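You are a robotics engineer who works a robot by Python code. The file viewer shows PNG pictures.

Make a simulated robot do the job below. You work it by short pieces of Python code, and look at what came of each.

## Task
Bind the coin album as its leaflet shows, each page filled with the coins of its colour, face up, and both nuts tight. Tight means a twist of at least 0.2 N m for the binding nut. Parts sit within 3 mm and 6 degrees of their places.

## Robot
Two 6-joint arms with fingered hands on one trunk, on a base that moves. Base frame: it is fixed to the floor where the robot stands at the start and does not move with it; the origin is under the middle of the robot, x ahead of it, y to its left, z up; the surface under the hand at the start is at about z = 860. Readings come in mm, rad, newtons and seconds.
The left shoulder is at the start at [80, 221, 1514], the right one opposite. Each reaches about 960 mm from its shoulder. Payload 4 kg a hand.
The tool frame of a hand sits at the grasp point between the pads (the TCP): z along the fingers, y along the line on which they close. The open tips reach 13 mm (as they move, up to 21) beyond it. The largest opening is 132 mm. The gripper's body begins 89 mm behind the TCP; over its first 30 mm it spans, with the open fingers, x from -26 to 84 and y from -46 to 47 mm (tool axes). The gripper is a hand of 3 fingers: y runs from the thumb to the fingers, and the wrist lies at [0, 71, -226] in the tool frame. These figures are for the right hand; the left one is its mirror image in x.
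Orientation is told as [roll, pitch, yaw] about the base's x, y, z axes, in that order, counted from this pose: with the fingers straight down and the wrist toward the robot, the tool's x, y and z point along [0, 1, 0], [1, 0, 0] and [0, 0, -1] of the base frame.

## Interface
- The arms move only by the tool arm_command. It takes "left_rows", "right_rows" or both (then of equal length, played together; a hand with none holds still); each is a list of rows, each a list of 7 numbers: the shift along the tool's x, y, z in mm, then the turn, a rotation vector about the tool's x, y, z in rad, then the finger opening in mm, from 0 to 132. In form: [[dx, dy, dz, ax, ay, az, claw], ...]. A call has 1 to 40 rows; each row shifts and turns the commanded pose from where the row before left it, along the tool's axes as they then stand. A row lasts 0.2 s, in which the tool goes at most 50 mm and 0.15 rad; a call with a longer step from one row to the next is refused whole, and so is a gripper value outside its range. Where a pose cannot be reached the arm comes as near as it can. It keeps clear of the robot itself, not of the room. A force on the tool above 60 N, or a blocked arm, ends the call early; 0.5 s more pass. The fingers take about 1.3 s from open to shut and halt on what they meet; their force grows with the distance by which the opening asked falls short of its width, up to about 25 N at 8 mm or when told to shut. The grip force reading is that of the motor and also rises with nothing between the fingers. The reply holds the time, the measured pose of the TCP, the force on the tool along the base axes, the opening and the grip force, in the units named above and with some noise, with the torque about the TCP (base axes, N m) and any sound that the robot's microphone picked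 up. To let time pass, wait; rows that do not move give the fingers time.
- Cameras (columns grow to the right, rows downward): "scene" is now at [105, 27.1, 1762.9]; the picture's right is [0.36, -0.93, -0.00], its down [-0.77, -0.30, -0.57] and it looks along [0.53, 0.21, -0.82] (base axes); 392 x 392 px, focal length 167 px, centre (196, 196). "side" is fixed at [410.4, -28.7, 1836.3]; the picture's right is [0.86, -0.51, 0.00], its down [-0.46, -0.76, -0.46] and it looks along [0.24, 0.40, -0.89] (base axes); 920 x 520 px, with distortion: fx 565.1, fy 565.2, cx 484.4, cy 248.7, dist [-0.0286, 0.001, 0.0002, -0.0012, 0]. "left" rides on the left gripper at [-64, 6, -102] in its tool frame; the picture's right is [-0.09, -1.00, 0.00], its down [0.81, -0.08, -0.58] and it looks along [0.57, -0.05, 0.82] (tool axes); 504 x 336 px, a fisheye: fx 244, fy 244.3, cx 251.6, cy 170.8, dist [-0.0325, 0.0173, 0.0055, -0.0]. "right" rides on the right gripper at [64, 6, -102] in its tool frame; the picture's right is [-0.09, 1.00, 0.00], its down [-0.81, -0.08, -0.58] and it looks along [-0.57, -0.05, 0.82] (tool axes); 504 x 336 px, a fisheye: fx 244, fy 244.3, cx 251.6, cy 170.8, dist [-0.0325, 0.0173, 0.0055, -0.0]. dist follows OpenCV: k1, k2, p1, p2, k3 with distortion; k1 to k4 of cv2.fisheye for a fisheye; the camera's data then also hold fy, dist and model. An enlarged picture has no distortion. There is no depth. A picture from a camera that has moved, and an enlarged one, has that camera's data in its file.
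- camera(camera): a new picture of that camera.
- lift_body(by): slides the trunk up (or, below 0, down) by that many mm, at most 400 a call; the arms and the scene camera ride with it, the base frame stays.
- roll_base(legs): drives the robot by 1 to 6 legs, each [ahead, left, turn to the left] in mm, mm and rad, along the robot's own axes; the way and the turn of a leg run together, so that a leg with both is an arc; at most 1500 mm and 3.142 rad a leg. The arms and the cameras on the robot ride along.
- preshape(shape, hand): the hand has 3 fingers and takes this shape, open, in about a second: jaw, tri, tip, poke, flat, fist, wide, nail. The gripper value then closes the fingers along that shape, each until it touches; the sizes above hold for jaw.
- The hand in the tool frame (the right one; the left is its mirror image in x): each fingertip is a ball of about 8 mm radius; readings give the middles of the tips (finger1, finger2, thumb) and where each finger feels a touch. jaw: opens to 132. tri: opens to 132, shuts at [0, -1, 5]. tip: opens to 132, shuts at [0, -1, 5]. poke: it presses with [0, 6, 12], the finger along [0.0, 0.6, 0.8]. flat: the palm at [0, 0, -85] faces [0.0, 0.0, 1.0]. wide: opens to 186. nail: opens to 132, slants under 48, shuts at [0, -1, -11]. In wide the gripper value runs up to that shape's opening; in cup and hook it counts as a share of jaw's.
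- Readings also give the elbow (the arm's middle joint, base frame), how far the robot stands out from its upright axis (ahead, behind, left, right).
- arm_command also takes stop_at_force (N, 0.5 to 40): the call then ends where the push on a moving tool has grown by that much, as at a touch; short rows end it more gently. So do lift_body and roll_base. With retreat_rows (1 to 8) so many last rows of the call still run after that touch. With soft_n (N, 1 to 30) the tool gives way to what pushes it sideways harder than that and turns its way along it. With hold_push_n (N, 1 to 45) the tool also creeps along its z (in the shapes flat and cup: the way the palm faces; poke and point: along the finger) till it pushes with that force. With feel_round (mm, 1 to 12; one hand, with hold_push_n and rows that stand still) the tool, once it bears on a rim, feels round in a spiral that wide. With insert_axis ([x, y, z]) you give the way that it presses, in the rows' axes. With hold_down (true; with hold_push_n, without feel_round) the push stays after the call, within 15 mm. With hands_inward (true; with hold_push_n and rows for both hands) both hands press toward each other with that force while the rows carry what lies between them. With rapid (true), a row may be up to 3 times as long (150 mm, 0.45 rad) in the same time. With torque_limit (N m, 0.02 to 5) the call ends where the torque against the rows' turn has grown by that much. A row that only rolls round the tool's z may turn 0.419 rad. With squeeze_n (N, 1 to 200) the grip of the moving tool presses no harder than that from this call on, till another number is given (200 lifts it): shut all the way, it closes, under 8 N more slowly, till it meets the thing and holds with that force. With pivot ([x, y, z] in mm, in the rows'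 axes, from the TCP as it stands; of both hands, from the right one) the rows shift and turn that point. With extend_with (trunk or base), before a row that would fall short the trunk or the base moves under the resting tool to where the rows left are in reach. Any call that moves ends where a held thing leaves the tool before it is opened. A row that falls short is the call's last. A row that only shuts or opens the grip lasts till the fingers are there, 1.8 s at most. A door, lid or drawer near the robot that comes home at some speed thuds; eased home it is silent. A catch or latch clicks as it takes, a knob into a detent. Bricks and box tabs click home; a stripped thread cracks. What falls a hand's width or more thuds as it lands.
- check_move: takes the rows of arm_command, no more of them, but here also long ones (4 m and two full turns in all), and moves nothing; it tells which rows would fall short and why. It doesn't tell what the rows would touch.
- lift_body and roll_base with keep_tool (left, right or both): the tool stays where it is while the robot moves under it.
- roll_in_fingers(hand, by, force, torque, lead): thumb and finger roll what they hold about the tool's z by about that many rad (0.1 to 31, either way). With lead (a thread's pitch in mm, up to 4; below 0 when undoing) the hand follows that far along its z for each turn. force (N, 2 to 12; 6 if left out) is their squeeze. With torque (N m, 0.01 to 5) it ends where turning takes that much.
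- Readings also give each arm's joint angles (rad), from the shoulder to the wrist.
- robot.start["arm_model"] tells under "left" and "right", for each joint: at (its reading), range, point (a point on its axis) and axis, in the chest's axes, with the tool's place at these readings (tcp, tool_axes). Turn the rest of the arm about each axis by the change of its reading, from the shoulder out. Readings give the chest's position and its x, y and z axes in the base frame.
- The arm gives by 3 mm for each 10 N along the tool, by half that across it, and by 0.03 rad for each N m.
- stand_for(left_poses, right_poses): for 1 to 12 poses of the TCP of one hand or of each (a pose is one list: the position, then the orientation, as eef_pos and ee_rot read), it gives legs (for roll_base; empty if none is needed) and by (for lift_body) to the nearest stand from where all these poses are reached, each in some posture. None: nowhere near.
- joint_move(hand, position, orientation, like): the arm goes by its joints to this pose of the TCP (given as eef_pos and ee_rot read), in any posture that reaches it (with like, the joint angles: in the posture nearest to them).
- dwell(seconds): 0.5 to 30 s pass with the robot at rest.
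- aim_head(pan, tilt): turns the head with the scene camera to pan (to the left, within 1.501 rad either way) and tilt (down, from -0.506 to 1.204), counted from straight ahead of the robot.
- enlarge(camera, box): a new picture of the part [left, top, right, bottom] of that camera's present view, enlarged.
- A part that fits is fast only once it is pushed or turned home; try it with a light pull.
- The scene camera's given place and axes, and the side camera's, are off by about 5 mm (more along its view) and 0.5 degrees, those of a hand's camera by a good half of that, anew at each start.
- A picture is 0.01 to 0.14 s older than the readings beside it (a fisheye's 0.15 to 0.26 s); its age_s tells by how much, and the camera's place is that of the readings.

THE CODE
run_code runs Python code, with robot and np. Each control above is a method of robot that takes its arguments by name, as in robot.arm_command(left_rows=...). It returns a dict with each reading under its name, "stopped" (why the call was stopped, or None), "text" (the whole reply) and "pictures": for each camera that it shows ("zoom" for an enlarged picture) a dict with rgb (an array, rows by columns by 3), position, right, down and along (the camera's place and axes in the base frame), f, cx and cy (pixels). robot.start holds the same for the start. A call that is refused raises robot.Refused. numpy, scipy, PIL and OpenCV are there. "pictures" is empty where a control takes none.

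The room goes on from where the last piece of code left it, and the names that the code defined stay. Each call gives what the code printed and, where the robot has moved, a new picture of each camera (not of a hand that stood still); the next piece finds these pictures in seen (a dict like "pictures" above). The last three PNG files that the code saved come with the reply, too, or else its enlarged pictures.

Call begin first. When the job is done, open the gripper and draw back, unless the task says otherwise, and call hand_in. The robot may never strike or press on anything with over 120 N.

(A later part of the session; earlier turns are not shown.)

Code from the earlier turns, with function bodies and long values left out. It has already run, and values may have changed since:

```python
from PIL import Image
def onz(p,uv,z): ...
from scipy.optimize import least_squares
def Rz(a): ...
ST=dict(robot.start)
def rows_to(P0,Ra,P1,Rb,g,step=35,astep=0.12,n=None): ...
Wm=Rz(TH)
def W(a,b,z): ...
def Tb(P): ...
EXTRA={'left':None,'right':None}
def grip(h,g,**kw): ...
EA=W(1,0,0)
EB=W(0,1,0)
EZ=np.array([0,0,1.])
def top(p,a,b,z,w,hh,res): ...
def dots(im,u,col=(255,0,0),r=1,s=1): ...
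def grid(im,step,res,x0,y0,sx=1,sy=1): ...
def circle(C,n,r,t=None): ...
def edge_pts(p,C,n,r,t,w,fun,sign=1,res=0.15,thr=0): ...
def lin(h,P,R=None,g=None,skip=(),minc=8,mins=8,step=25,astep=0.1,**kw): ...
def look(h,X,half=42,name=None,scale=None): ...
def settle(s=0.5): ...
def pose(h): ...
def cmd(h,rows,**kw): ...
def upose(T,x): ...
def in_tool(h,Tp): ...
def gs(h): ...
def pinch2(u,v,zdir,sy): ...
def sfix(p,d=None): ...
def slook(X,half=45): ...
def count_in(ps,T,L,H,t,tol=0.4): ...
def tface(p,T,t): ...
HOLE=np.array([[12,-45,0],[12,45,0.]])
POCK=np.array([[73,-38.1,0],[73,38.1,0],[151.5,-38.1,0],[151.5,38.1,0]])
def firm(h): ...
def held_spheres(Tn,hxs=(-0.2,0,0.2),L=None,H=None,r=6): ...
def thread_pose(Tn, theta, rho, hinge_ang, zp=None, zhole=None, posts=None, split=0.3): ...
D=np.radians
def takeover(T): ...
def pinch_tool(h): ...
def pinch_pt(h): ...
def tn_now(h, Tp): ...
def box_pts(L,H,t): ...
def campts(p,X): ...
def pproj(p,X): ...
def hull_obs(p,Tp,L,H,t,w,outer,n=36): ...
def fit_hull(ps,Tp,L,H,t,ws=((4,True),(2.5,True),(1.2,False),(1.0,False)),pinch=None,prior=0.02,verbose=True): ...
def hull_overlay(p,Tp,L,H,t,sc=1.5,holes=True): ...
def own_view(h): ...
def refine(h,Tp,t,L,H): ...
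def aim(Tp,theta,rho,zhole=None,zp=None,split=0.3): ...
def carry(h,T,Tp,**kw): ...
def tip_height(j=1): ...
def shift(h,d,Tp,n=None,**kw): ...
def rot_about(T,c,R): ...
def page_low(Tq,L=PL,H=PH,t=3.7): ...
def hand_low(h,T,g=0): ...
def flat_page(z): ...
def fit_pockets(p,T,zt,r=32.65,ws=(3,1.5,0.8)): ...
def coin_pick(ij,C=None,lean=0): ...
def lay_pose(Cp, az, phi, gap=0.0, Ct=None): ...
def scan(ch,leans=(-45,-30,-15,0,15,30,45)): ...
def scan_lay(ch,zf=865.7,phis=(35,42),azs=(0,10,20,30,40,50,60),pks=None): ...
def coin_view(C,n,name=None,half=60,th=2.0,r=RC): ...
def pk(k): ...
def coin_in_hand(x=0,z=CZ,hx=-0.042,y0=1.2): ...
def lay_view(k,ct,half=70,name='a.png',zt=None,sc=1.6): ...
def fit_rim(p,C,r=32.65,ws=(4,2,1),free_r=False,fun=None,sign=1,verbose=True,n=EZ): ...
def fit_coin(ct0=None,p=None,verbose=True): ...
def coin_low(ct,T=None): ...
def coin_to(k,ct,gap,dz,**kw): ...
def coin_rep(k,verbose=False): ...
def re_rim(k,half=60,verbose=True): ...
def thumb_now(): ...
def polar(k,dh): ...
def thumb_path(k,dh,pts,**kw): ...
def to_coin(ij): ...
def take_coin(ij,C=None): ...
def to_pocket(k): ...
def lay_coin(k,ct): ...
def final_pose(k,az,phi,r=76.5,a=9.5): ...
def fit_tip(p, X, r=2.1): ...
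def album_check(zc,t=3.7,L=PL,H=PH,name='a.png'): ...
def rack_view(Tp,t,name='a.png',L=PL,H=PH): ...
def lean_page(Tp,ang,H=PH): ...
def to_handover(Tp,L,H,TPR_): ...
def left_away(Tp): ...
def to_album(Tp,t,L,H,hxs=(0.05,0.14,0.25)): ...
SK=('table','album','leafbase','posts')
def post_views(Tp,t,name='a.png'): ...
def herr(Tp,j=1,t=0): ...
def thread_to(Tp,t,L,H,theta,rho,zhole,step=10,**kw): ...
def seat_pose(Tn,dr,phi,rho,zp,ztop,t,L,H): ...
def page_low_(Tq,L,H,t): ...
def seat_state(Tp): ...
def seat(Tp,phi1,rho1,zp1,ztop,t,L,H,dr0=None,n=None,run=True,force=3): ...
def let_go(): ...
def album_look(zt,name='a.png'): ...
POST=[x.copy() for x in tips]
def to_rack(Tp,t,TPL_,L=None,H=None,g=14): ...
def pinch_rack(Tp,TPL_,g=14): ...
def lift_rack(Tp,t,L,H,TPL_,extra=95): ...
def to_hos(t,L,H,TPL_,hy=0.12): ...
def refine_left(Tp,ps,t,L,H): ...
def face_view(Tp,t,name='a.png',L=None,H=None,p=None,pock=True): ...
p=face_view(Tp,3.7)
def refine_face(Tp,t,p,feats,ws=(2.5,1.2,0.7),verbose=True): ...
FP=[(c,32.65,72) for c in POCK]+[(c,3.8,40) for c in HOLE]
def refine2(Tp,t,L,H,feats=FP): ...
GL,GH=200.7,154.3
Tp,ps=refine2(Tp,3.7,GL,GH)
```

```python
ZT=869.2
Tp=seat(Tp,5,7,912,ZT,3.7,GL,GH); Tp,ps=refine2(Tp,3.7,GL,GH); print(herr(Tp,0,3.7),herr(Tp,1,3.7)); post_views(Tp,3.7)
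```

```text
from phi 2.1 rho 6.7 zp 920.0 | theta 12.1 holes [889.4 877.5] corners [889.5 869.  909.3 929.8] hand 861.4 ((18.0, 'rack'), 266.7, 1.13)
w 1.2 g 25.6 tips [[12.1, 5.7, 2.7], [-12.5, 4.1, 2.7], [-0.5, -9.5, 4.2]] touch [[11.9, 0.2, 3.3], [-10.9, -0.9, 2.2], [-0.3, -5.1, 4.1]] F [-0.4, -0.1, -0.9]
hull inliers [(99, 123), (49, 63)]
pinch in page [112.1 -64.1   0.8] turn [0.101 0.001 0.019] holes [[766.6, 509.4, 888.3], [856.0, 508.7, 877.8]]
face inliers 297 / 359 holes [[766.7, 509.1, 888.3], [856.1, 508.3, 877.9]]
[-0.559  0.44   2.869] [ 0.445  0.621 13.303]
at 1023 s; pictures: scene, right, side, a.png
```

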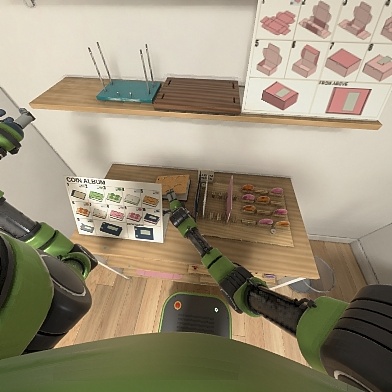

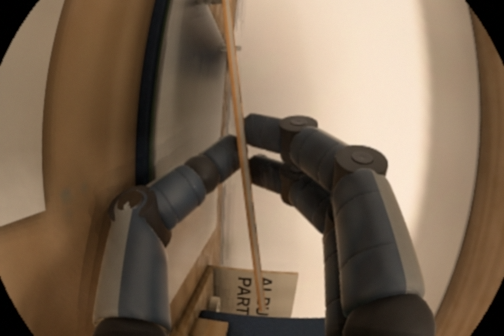

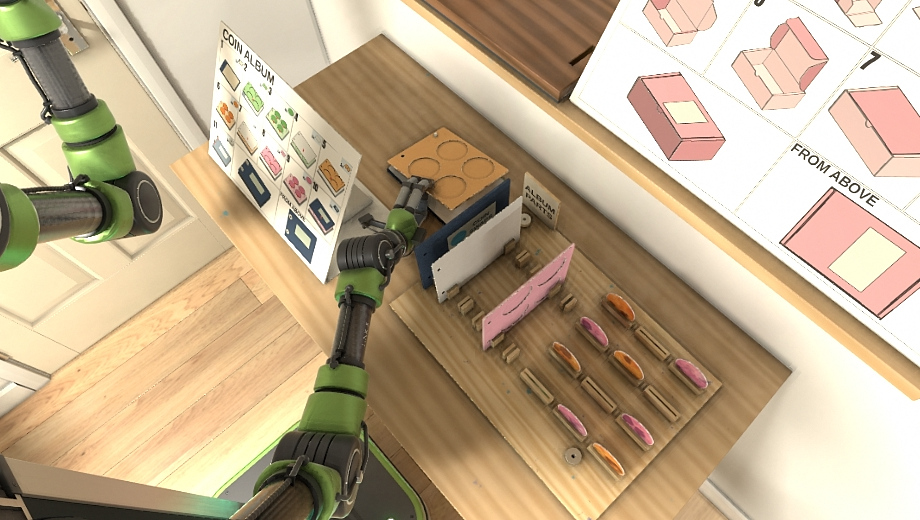

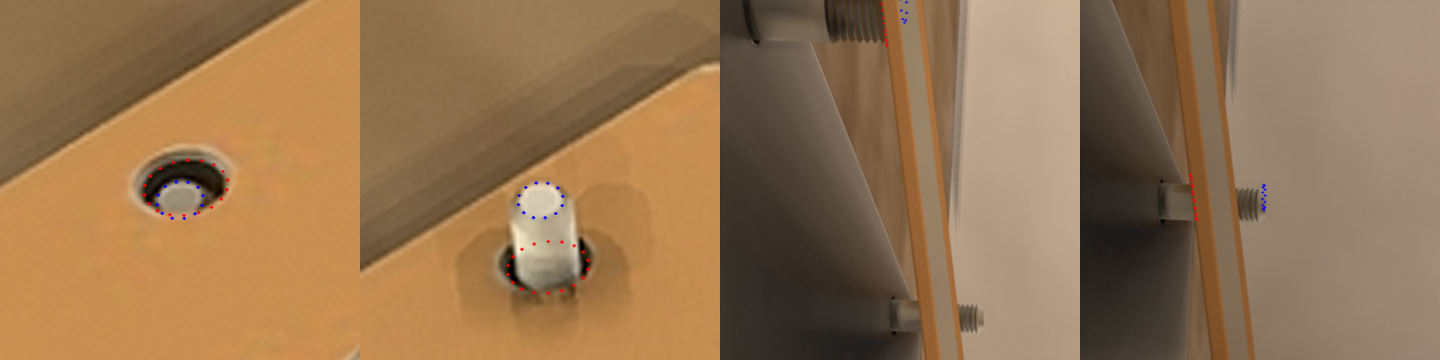

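```python
Tp=seat(Tp,15.5,7.5,901.3,ZT,3.7,GL,GH,dr0=0.17); post_views(Tp,3.7,'a.png')
```

```text
from phi 5.0 rho 6.1 zp 908.6 | theta 8.5 holes [881.7 875.3] corners [880.  869.1 905.7 916.6] hand 860.4 ((12.3, 'leaflet'), 258.1, 0.97)
Traceback (most recent call last):
  File "code166", line 1, in <module>
    Tp=seat(Tp,15.5,7.5,901.3,ZT,3.7,GL,GH,dr0=0.17); post_views(Tp,3.7,'a.png')
  File "code152", line 20, in seat
    assert min(hand_low('right',p_[0])[0] for p_ in path)>859.9
           ^^^^^^^^^^^^^^^^^^^^^^^^^^^^^^^^^^^^^^^^^^^^^^^^^^^^
AssertionError
at 1023 s; pictures: none, as the robot has not moved
```

```python
_seat_pose0=seat_pose
OY=0.0
def seat_pose(Tn,dr,phi,rho,zp,ztop,t,L,H):
    T,Tq,th=_seat_pose0(Tn,dr,phi,rho,zp,ztop,t,L,H); return (T[0]-T[1][:,1]*OY,T[1]),Tq,th
def set_oy(Tp):
    global OY; Tt=in_tool('right',Tp); n=Tt[1][:,2]; OY=float((Tt[0]-[0,0,4.0])@n/n[1]); print('OY',OY)
set_oy(Tp)
Tp=seat(Tp,15.5,7.5,900.5,ZT,3.7,GL,GH,dr0=0.17); post_views(Tp,3.7,'a.png')
```

```text
OY -3.150908987648509
from phi 5.0 rho 6.1 zp 908.6 | theta 8.3 holes [881.2 875.2] corners [879.3 869.1 905.3 915.6] hand 862.6 ((11.7, 'leaflet'), 257.4, 0.96)
STOPPED stopped in row 3 (right hand): the force on the tool changed by as much as was asked; the commanded pose now lies on the row's line, as far along as the tool got
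w 0.0 g 24.6 tips [[12.8, 1.8, 2.5], [-11.9, 3.7, 3.0], [0.1, -1.0, -0.9]] touch [[7.7, 0.3, 11.1], [-10.7, 1.7, 4.1], [-2.8, -2.7, 9.1]] F [0.4, -1.4, 0.0]
at 1025 s; pictures: scene, right, side, a.png
```

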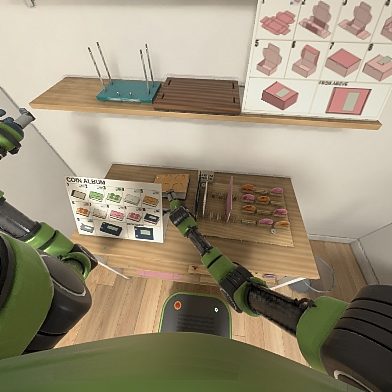

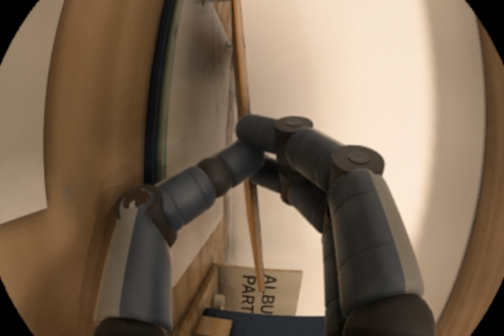

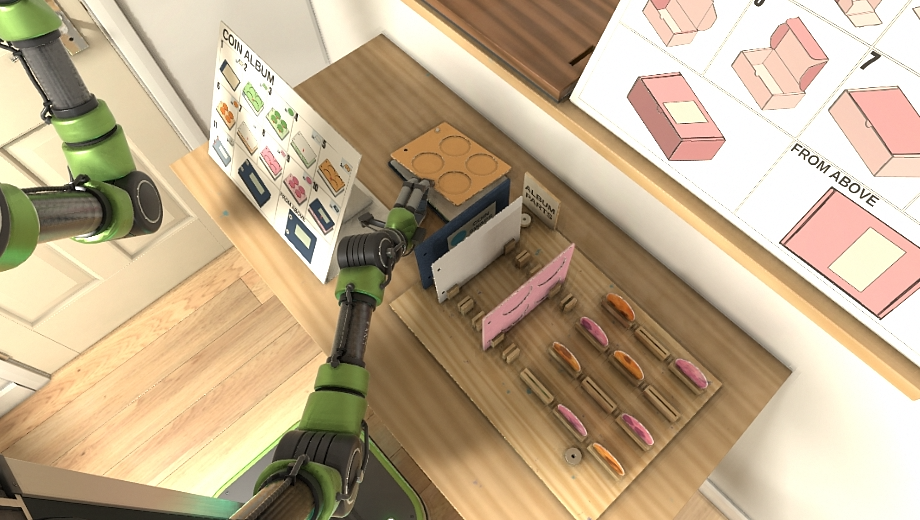

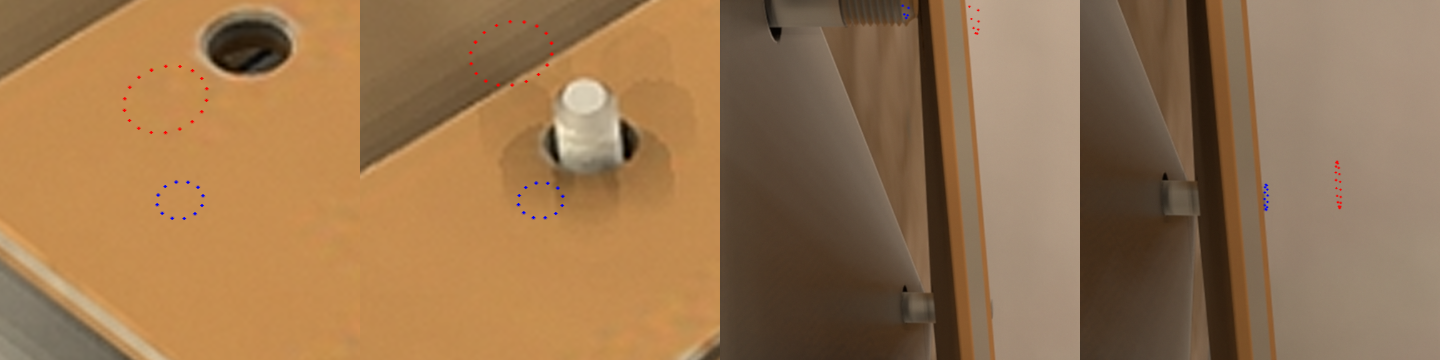

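```python
print(ST['text'])
p=slook(W(812,440,880),50); Image.fromarray(p['rgb']).save('a.png')
q=own_view('right'); Image.fromarray(q['rgb']).resize((1008,1008),Image.BICUBIC).save('b.png')
q2=look('right',pose('right')[0],45); Image.fromarray(q2['rgb']).save('c.png')
```

```text
t: 1025.2
left_eef_pos: [434.4, 904.9, 1390.7]
left_ee_rot: [-1.537, 0.118, 2.239]
left_contact_force: [-0.1, 0.0, 1.6]
left_mean force: [-0.05, -0.16, 0.01]
left_wrist_torque: [-0.03, 0.01, 0.01]
left_width: 30.8
left_gripper_force: 0.1
left_shape: jaw
left_fingertips: [[-12.2, 22.2, 4.9], [12.6, 23.1, 5.1], [0.1, -23.5, 3.9]]
left_joint angles: [1.002, 0.501, 0.0, 2.255, 1.299, -1.407, 1.309]
left_elbow: [155.1, 661.5, 1087.0]
right_eef_pos: [632.6, 566.6, 911.0]
right_ee_rot: [-0.743, -1.414, 1.455]
right_contact_force: [0.4, -1.4, 0.0]
right_mean force: [-0.54, -1.13, -0.06]
right_wrist_torque: [-0.03, 0.05, 0.03]
right_width: 0.0
right_gripper_force: 24.6
right_shape: jaw
right_fingertips: [[12.8, 1.8, 2.5], [-11.9, 3.7, 3.0], [0.1, -1.0, -0.9]]
right_touch: [[7.7, 0.3, 11.1], [-10.7, 1.7, 4.1], [-2.8, -2.7, 9.1]]
right_joint angles: [-0.737, 0.291, 0.0, 1.265, -0.328, -0.848, 0.332]
right_elbow: [267.1, 148.3, 1051.1]
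trunk travel left (down, up): [-652.0, 188.0]
robot x, y, heading: [57.1, 227.6, 0.229]
stands out: [660.0, 290.0, 615.0, 320.0]
chest position: [59.5, 232.0, 1399.2]
chest axes: [[0.9741, 0.2262, -0.0021], [-0.2262, 0.9741, -0.0017], [0.0017, 0.0021, 1.0]]
head pan, tilt: [0.099, 0.951]
stops so far: 1
at 1025 s; pictures: a.png, b.png, c.png
```

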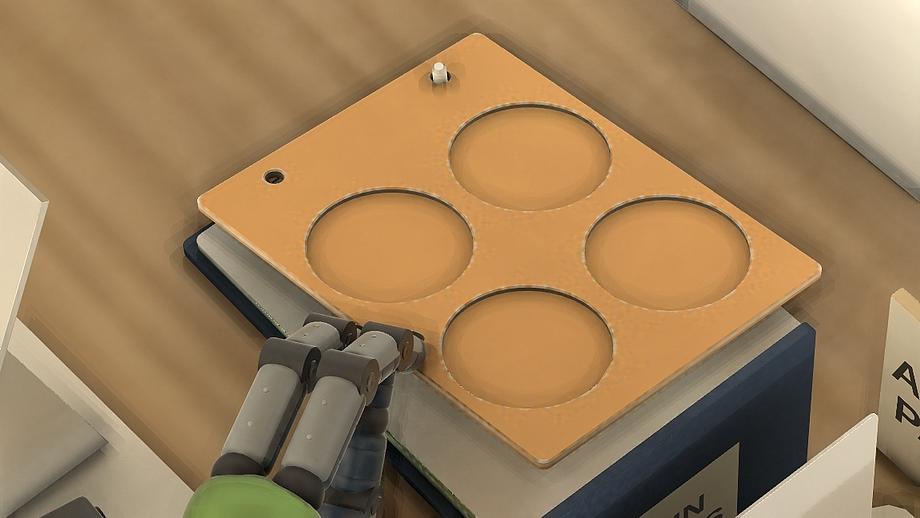

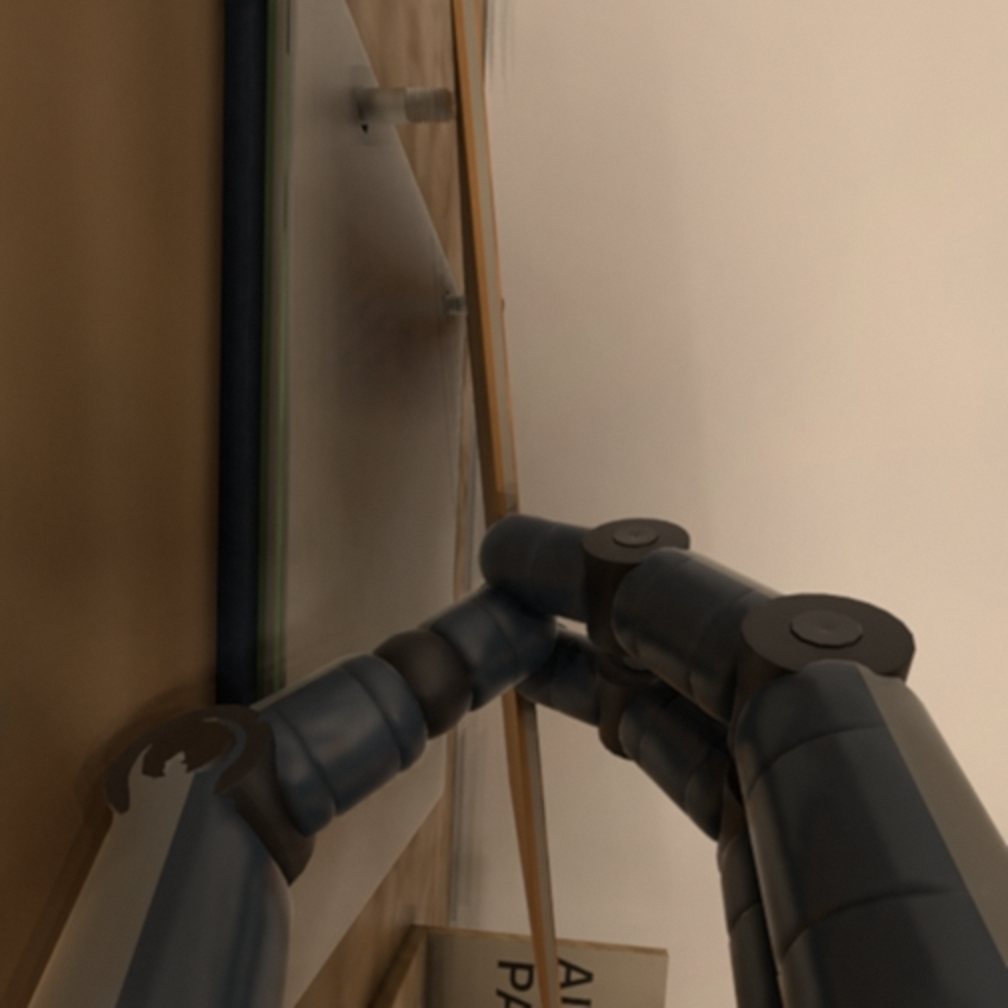

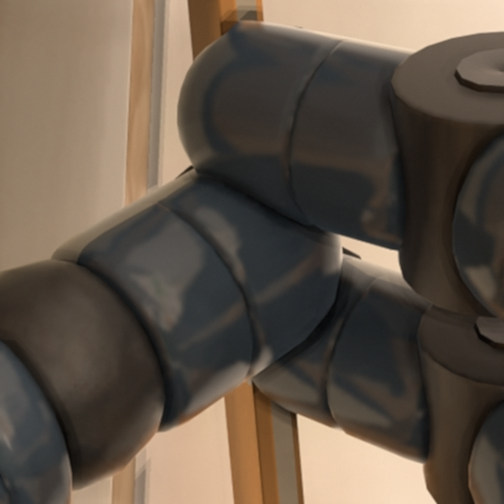

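```python
ps=[slook(W(812,440,880),52),own_view('right')]
# far post tip from the side camera
pf=slook((POST[0]+POST[1])/2); u=pproj(pf,POST[1]); uv=u+np.array([584-540,96-200])/4.0
Xf=onz(pf,uv[None],889.4)[0]; Xf=fit_tip(pf,Xf); print('far tip',Tb(Xf))
# start guess for the page
Tn0=pinch2(112,-78,(-np.sin(D(28)),np.cos(D(28))),1)
_,Tg=thread_pose(Tn0,D(9.5),D(7),0,zhole=881,posts=[Xf+(POST[0]-POST[1]),Xf])
Tg,n=fit_hull(ps,Tg,GL,GH,3.7,ws=((6,True),(4,True),(2.5,True),(1.2,False),(1.0,False))); Tg=refine_face(Tg,3.7,ps[0],FP); print(page_low(Tg),Tg[1][:,2]@Wm)
Image.fromarray(hull_overlay(ps[0],Tg,GL,GH,3.7)).save('a.png'); Image.fromarray(hull_overlay(ps[1],Tg,GL,GH,3.7)).save('b.png')
q=look('right',Xf+(POST[0]-POST[1])-[0,0,8],36); im=q['rgb'].copy(); dots(im,pproj(q,circle(Tg[0]+Tg[1]@(HOLE[0]-[0,0,1.85]),Tg[1][:,2],3.8)[::4])); dots(im,pproj(q,circle(Xf+(POST[0]-POST[1]),EZ,2.1)[::6]),(0,0,255)); dots(im,pproj(q,circle(Xf-[0,0,20],EZ,3)[::6]),(0,255,0)); Image.fromarray(im).resize((1008,1008),Image.BICUBIC).save('c.png')
P,R=pose('right'); print([((P+R@np.array(t)-Tg[0])@Tg[1]).round(1) for t in ST['right_fingertips']])
```

```text
far tip [867.405 514.921 889.4  ]
hull inliers [(78, 125), (91, 110)]
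face inliers 73 / 199 holes [[773.8, 509.0, 894.6], [863.4, 509.4, 886.4]]
[894.1 880.  908.3 922.4] [0.09  0.142 0.986]
[array([ 99.8, -78.8,   0.9]), array([121.6, -67.3,   3.3]), array([112.7, -76. ,  -1.8])]
at 1025 s; pictures: a.png, b.png, c.png
```

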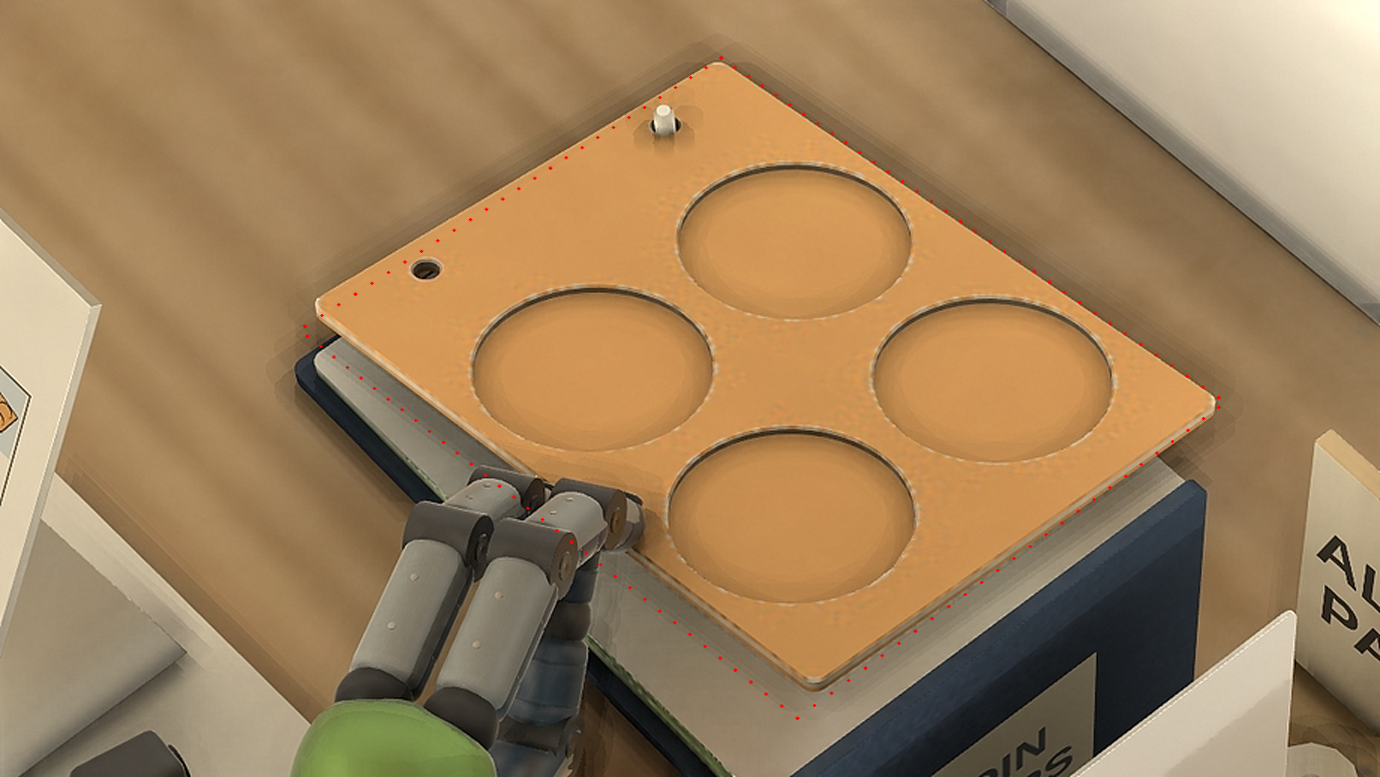

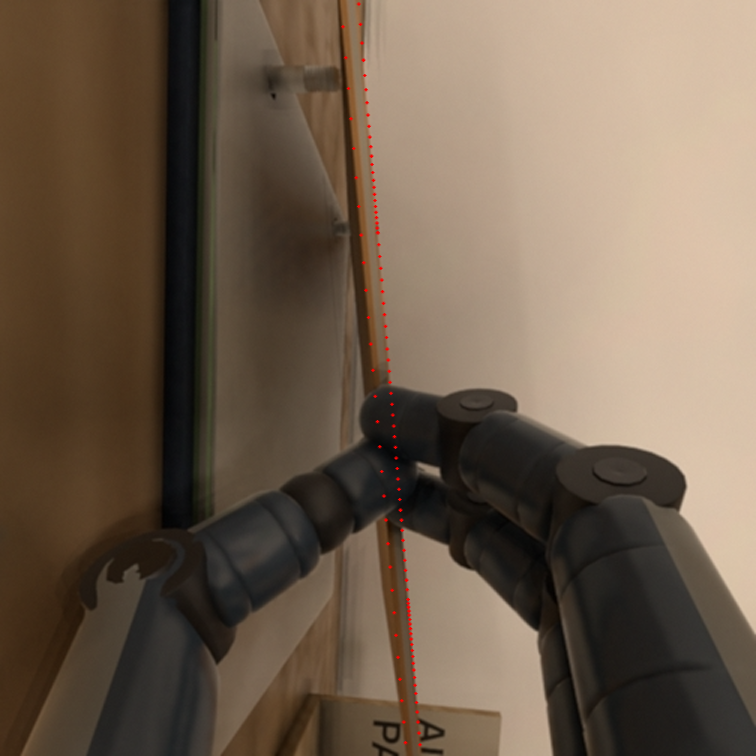

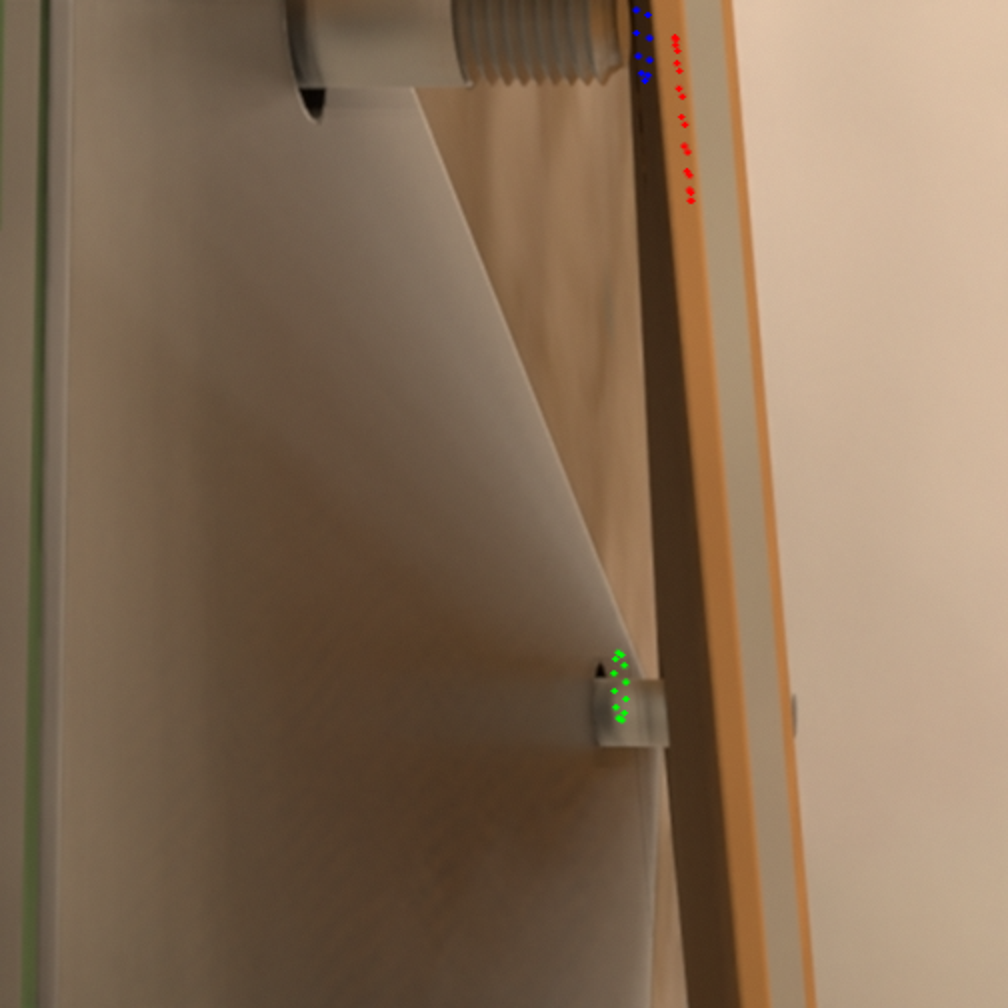

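```python
uv=np.array([(426,269),(665,125),(593,367),(795,241),(792,514),(994,380)])/1.5; Xp=np.vstack([HOLE,POCK])+[0,0,1.85]
def res(x):
    T=upose(Tg,x); h=T[0]+T[1]@HOLE[1]
    return np.r_[(pproj(ps[0],T[0]+Xp@T[1].T)-uv).ravel()*0.5,(h-Xf)[:2]*2,(T[0]+T[1]@[112,-77,0])[2]-911]
s=least_squares(res,np.zeros(6)); T1=upose(Tg,s.x); print(s.fun.round(1))
T1=refine_face(T1,3.7,ps[0],FP); T1,n=fit_hull(ps,T1,GL,GH,3.7,ws=((2.5,True),(1.2,False),(1.0,False))); T1=refine_face(T1,3.7,ps[0],FP); print(page_low(T1),T1[1][:,2]@Wm,'yaw',np.degrees(np.arctan2(T1[1][:,1]@EB,T1[1][:,1]@EA)))
Image.fromarray(hull_overlay(ps[0],T1,GL,GH,3.7)).save('a.png'); Image.fromarray(hull_overlay(ps[1],T1,GL,GH,3.7)).save('b.png')
print([((P+R@np.array(t)-T1[0])@T1[1]).round(1) for t in ST['right_fingertips']])
Image.fromarray(grid(top(ps[0],812,425,869,920,760,0.25),20,0.25,425,812,-1,-1)).save('c.png')
```

```text
[ 0.2 -0.1  0.1  0.3 -0.1 -0.  -0.1 -0.3  0.1  0.3 -0.1 -0.1 -0.   0.1  0.1]
face inliers 225 / 357 holes [[778.3, 512.9, 895.3], [867.0, 514.8, 880.4]]
hull inliers [(126, 139), (52, 103)]
face inliers 298 / 361 holes [[777.7, 512.0, 896.0], [866.5, 513.6, 881.4]]
[898.  873.  896.3 921.3] [0.159 0.12  0.98 ] yaw 0.9998434813749465
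[array([101.7, -84.5,  -1.9]), array([123.7, -73.6,   1.8]), array([114.7, -81.8,  -4.1])]
at 1025 s; pictures: a.png, b.png, c.png
```

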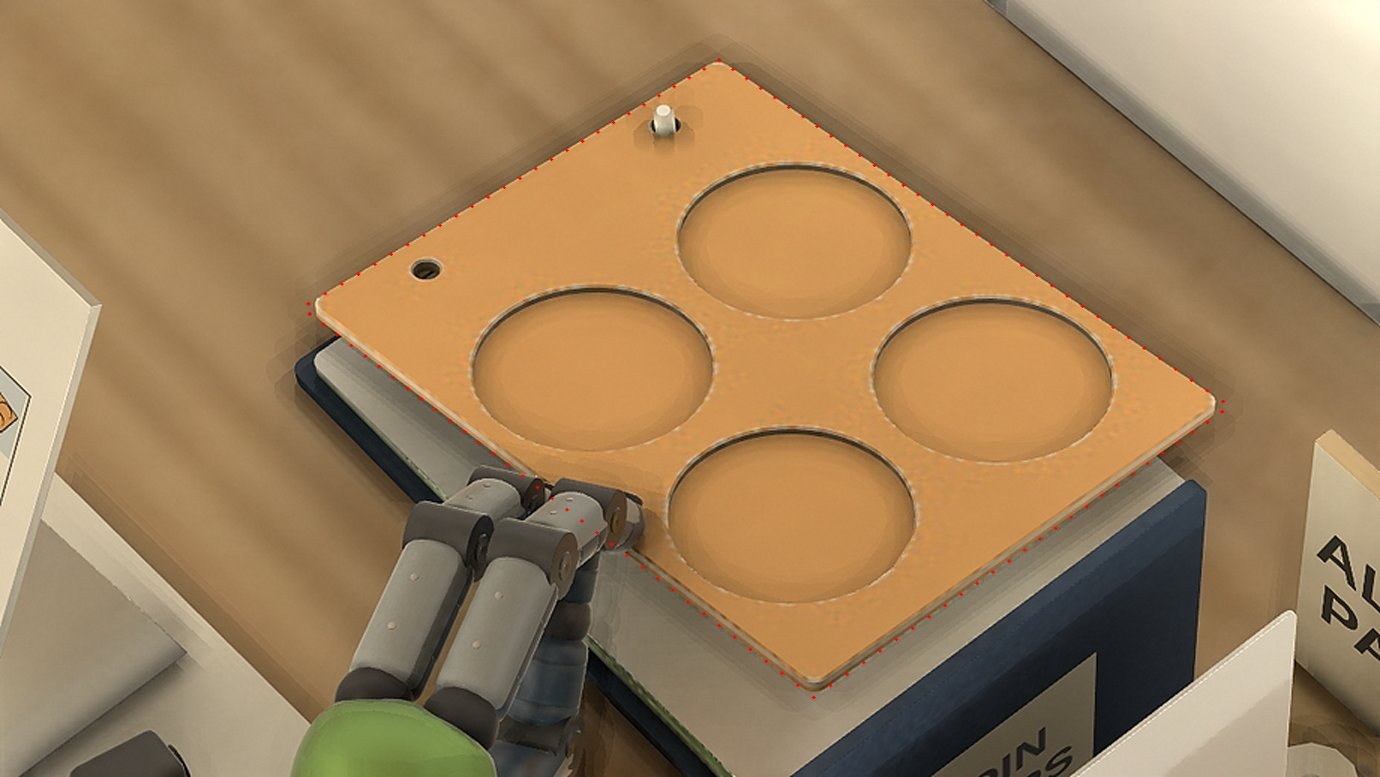

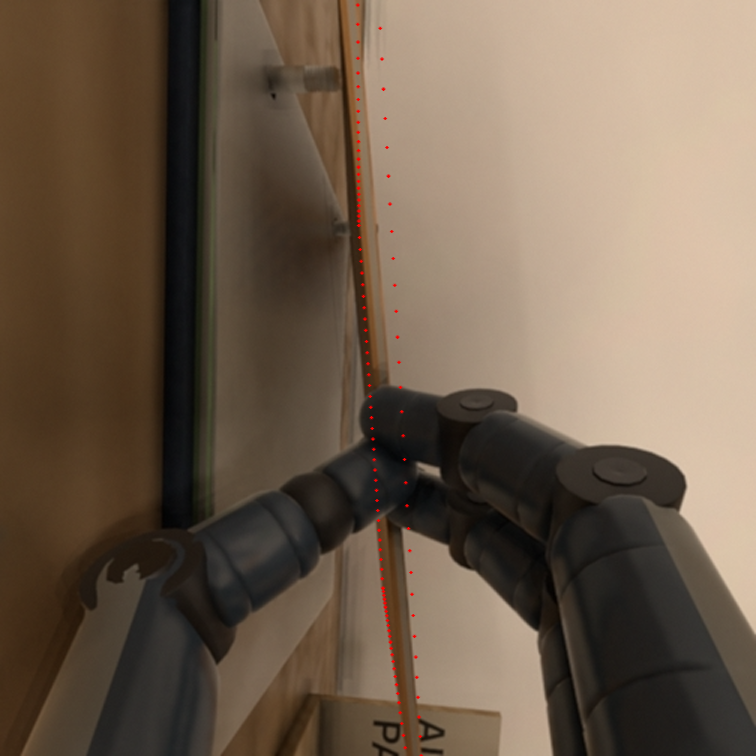

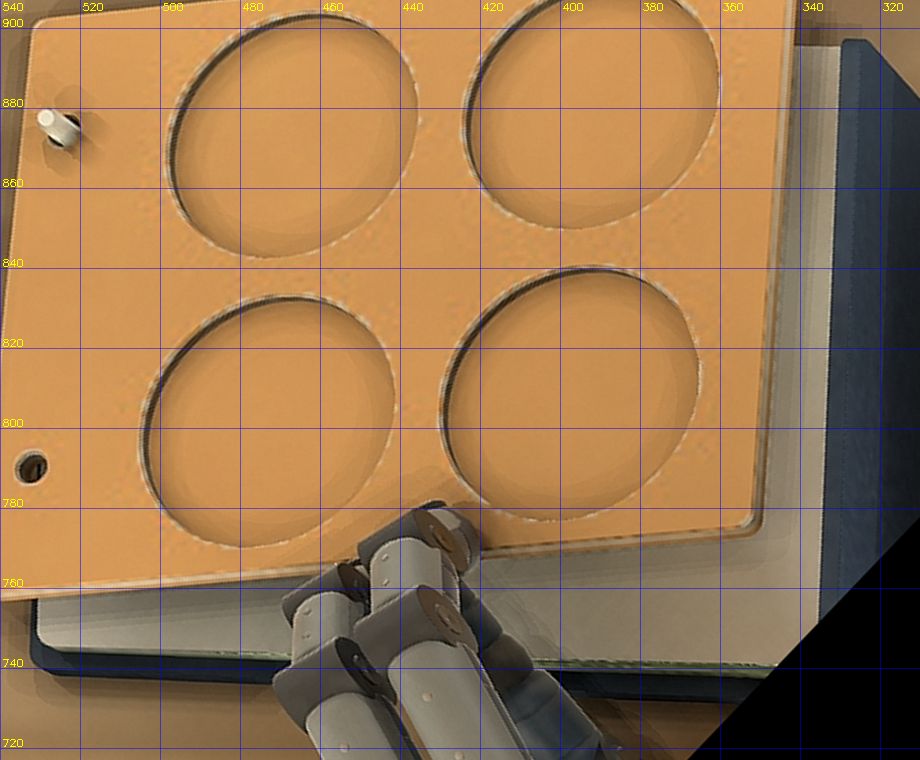

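```python
def line_res(p,A,B,uv):
    a,b=pproj(p,np.array([A,B])); d=(b-a)/np.linalg.norm(b-a); return (np.array(uv)-a)@np.array([d[1],-d[0]])
ft=pproj(pf,Xf)
faceuv=pproj(ps[0],T1[0]+Xp@T1[1].T)
def res(x):
    T=upose(T1,x[:6]); qq=dict(q); qq['position']=np.array(q['position'])+x[6:9]; F=Xf+W(x[9],x[10],x[12]); N=F-90.3*W(np.cos(x[11]/100),np.sin(x[11]/100),0)
    pt=lambda u,v,n: T[0]+T[1]@[u,v,n]
    o=[(pproj(ps[0],T[0]+Xp@T[1].T)-faceuv).ravel()*2, (pproj(pf,F)-ft).ravel()*2, x[6:9]/0.8,[x[12]/0.5]]
    o.append(line_res(qq,pt(5,-GH/2,1.85),pt(80,-GH/2,1.85),np.array([(722,0),(815,1008)])/2)*0.5)
    o.append(line_res(qq,pt(5,-GH/2,-1.85),pt(80,-GH/2,-1.85),np.array([(653,0),(740,1008)])/2)*0.5)
    o.append(line_res(qq,pt(0,-60,-1.85),pt(0,70,-1.85),np.array([(628,0),(657,700)])/2)*0.5)
    o.append((pproj(qq,N)-np.array([622,26])/2).ravel()*0.3); o.append((pproj(qq,F)-np.array([797,715])/2).ravel()*0.3)
    o.append([line_res(qq,F,F-[0,0,20],np.array([630,712])/2)*0.5])
    o.append(((pt(12,45,0)-F)[:2])/0.6)
    return np.concatenate([np.ravel(a) for a in o])
s=least_squares(res,np.r_[np.zeros(11),-3.8,0]); x=s.x; print(s.fun.round(1)); print(x.round(2))
T2=upose(T1,x[:6]); F=Xf+W(x[9],x[10],x[12]); N=F-90.3*W(np.cos(x[11]/100),np.sin(x[11]/100),0)
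print('holes',Tb(T2[0]+HOLE@T2[1].T).round(1),'posts',Tb(N).round(1),Tb(F).round(1),page_low(T2), 'tip in page',((N-T2[0])@T2[1]).round(1))
print([((P+R@np.array(t)+x[6:9]-T2[0])@T2[1]).round(1) for t in ST['right_fingertips']])
```

```text
[ 1.1  0.9  0.5  3.   0.2 -0.6 -0.2  1.2 -0.7 -2.7 -1.  -0.9  0.5  0.1 -0.7  2.1  2.4  0.7 -2.7  3.5 -0.9  2.5 -2.4 -2.3 -0.5 -0.   0.2 -0.4  0.8
  0.2  0.5]
[-1.59  1.39 -1.82 -0.42 -0.63 -0.09 -0.57  1.69  1.94 -0.12 -0.32 -3.76  0.36]
holes [[778.8 513.4 893.5]
 [867.5 514.8 878.5]] posts [777.1 518.  889.8] [867.3 514.6 889.8] [895.5 869.9 894.4 920.1] tip in page [  6.9 -46.   -3.3]
[array([101.9, -86.3,   1.6]), array([123.9, -75.4,   5.2]), array([114.9, -83.6,  -0.6])]
at 1025 s; pictures: none, as the robot has not moved
```

```python
POST=[N.copy(),F.copy()]; POST[0][2]=POST[1][2]=889.4
def arc(ang,inward,n=6):
    P,R=pose('right'); rad=(POST[1]-P)*[1,1,0]; rad/=np.linalg.norm(rad); T=rot_about((P,R),POST[1],Rz(ang)); T=(T[0]+rad*inward,T[1])
    rows=rows_to(P,R,T[0],T[1],0,np.linalg.norm(T[0]-P)/n+1e-3,0.1); cmd('right',rows); settle(1); gs('right'); print(Tb(np.array(ST['right_mean force'])))
arc(-0.025,0.8)
p=slook(W(812,440,880),52); Image.fromarray(p['rgb']).save('a.png'); Image.fromarray(own_view('right')['rgb']).resize((756,756),Image.BICUBIC).save('b.png'); post_views(T2,3.7,'c.png')
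```

```text
w 0.0 g 25.2 tips [[12.5, -4.3, 2.8], [-11.7, -3.8, 1.9], [-0.1, 6.2, -1.2]] touch None F [0.1, 0.6, -0.5]
[-0.251 -0.198  0.06 ]
at 1029 s; pictures: scene, right, side, a.png, b.png, c.png
```

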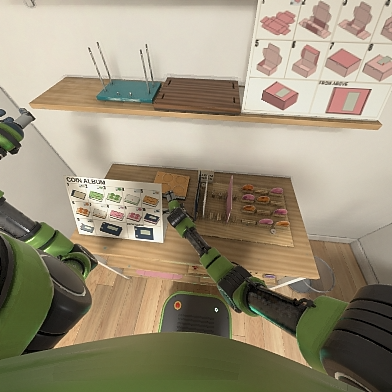

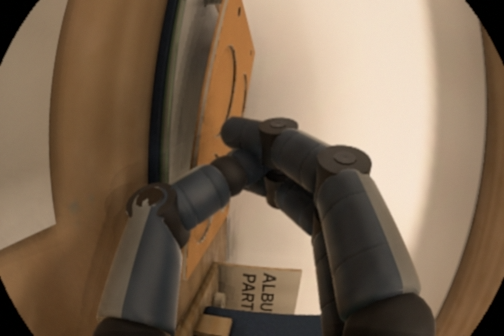

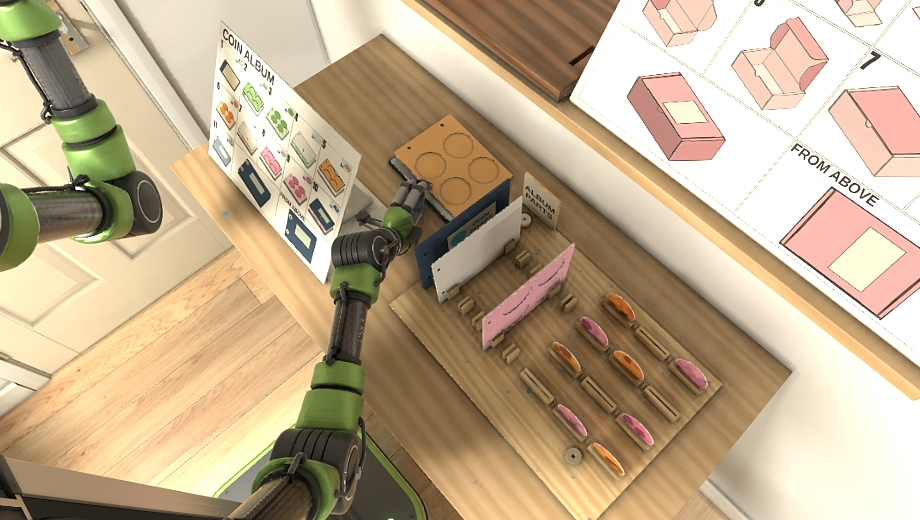

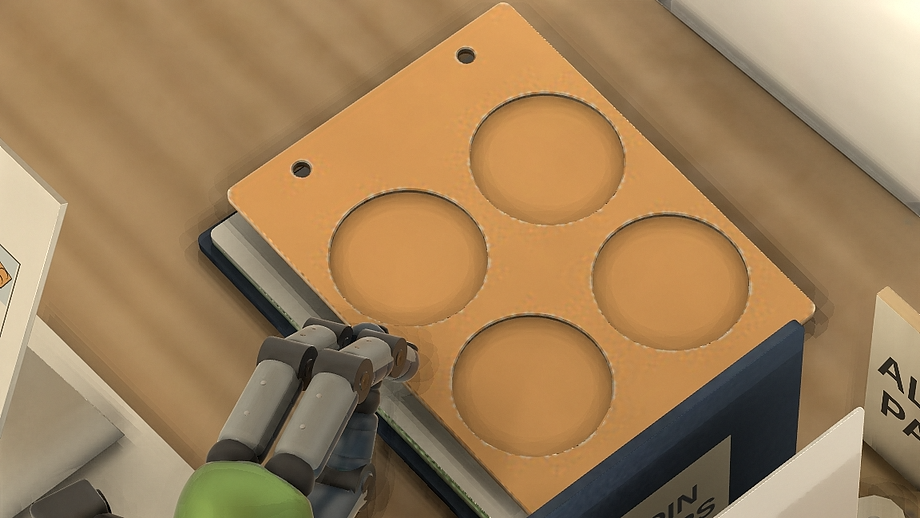

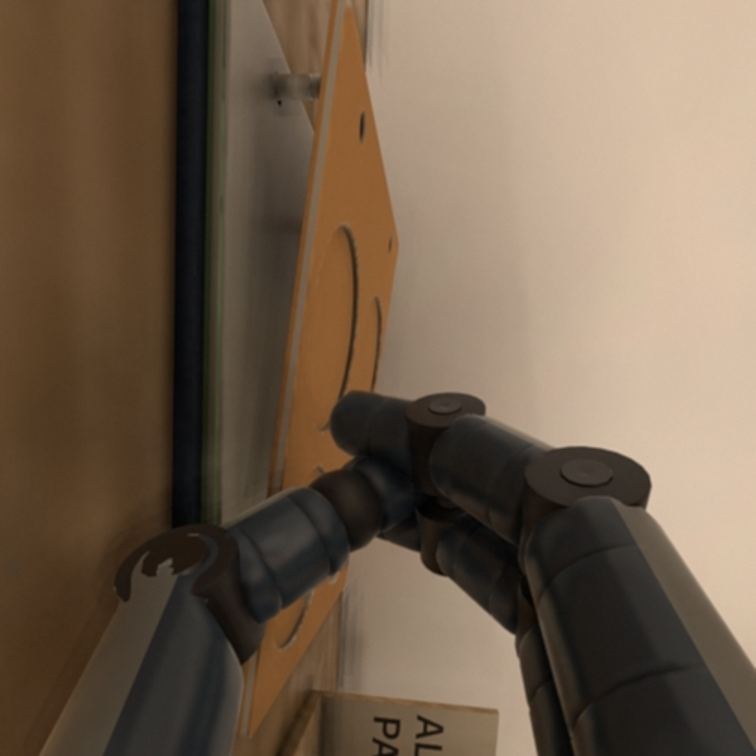

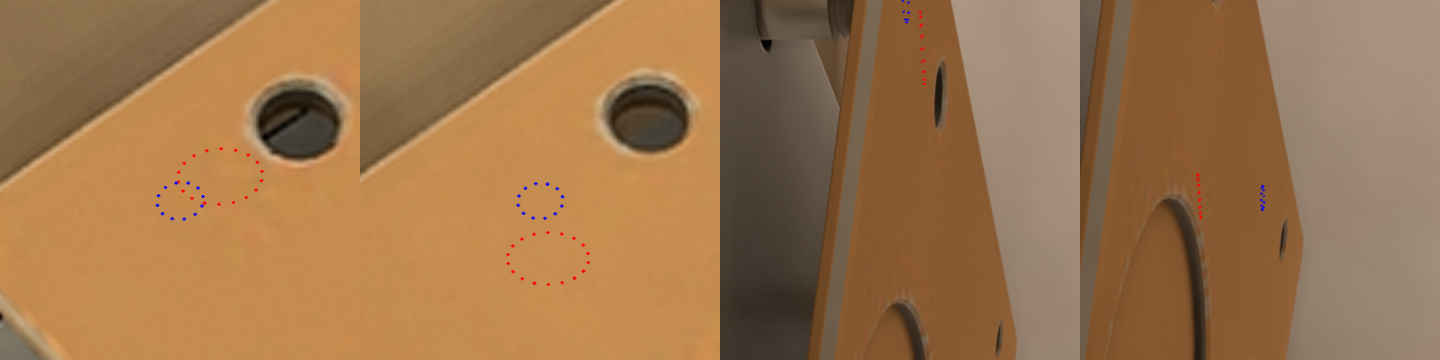

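```python
EXTRA['right']=None
P,R=pose('right'); zh=R[:,2]*[1,1,0]; zh/=np.linalg.norm(zh)
print(lin('right',P-zh*12+[0,0,12],R,0,skip=SK,minc=3,step=4)); grip('right',20); settle()
import os,glob
fs=sorted(glob.glob('*.png')+glob.glob('/tmp/*.png'),key=os.path.getmtime); print(len(fs),fs[-8:], os.getcwd())
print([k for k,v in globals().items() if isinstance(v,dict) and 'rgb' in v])
pS=slook(W(822,430,875),56); Image.fromarray(pS['rgb']).save('a.png'); pH=own_view('right'); Image.fromarray(pH['rgb']).resize((1008,1008),Image.BICUBIC).save('b.png')
```

```text
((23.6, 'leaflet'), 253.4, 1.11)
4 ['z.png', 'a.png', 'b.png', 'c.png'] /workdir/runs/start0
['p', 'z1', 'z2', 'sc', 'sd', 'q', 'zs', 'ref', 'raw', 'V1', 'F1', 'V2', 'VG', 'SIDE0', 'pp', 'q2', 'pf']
at 1034 s; pictures: scene, right, side, a.png, b.png
```

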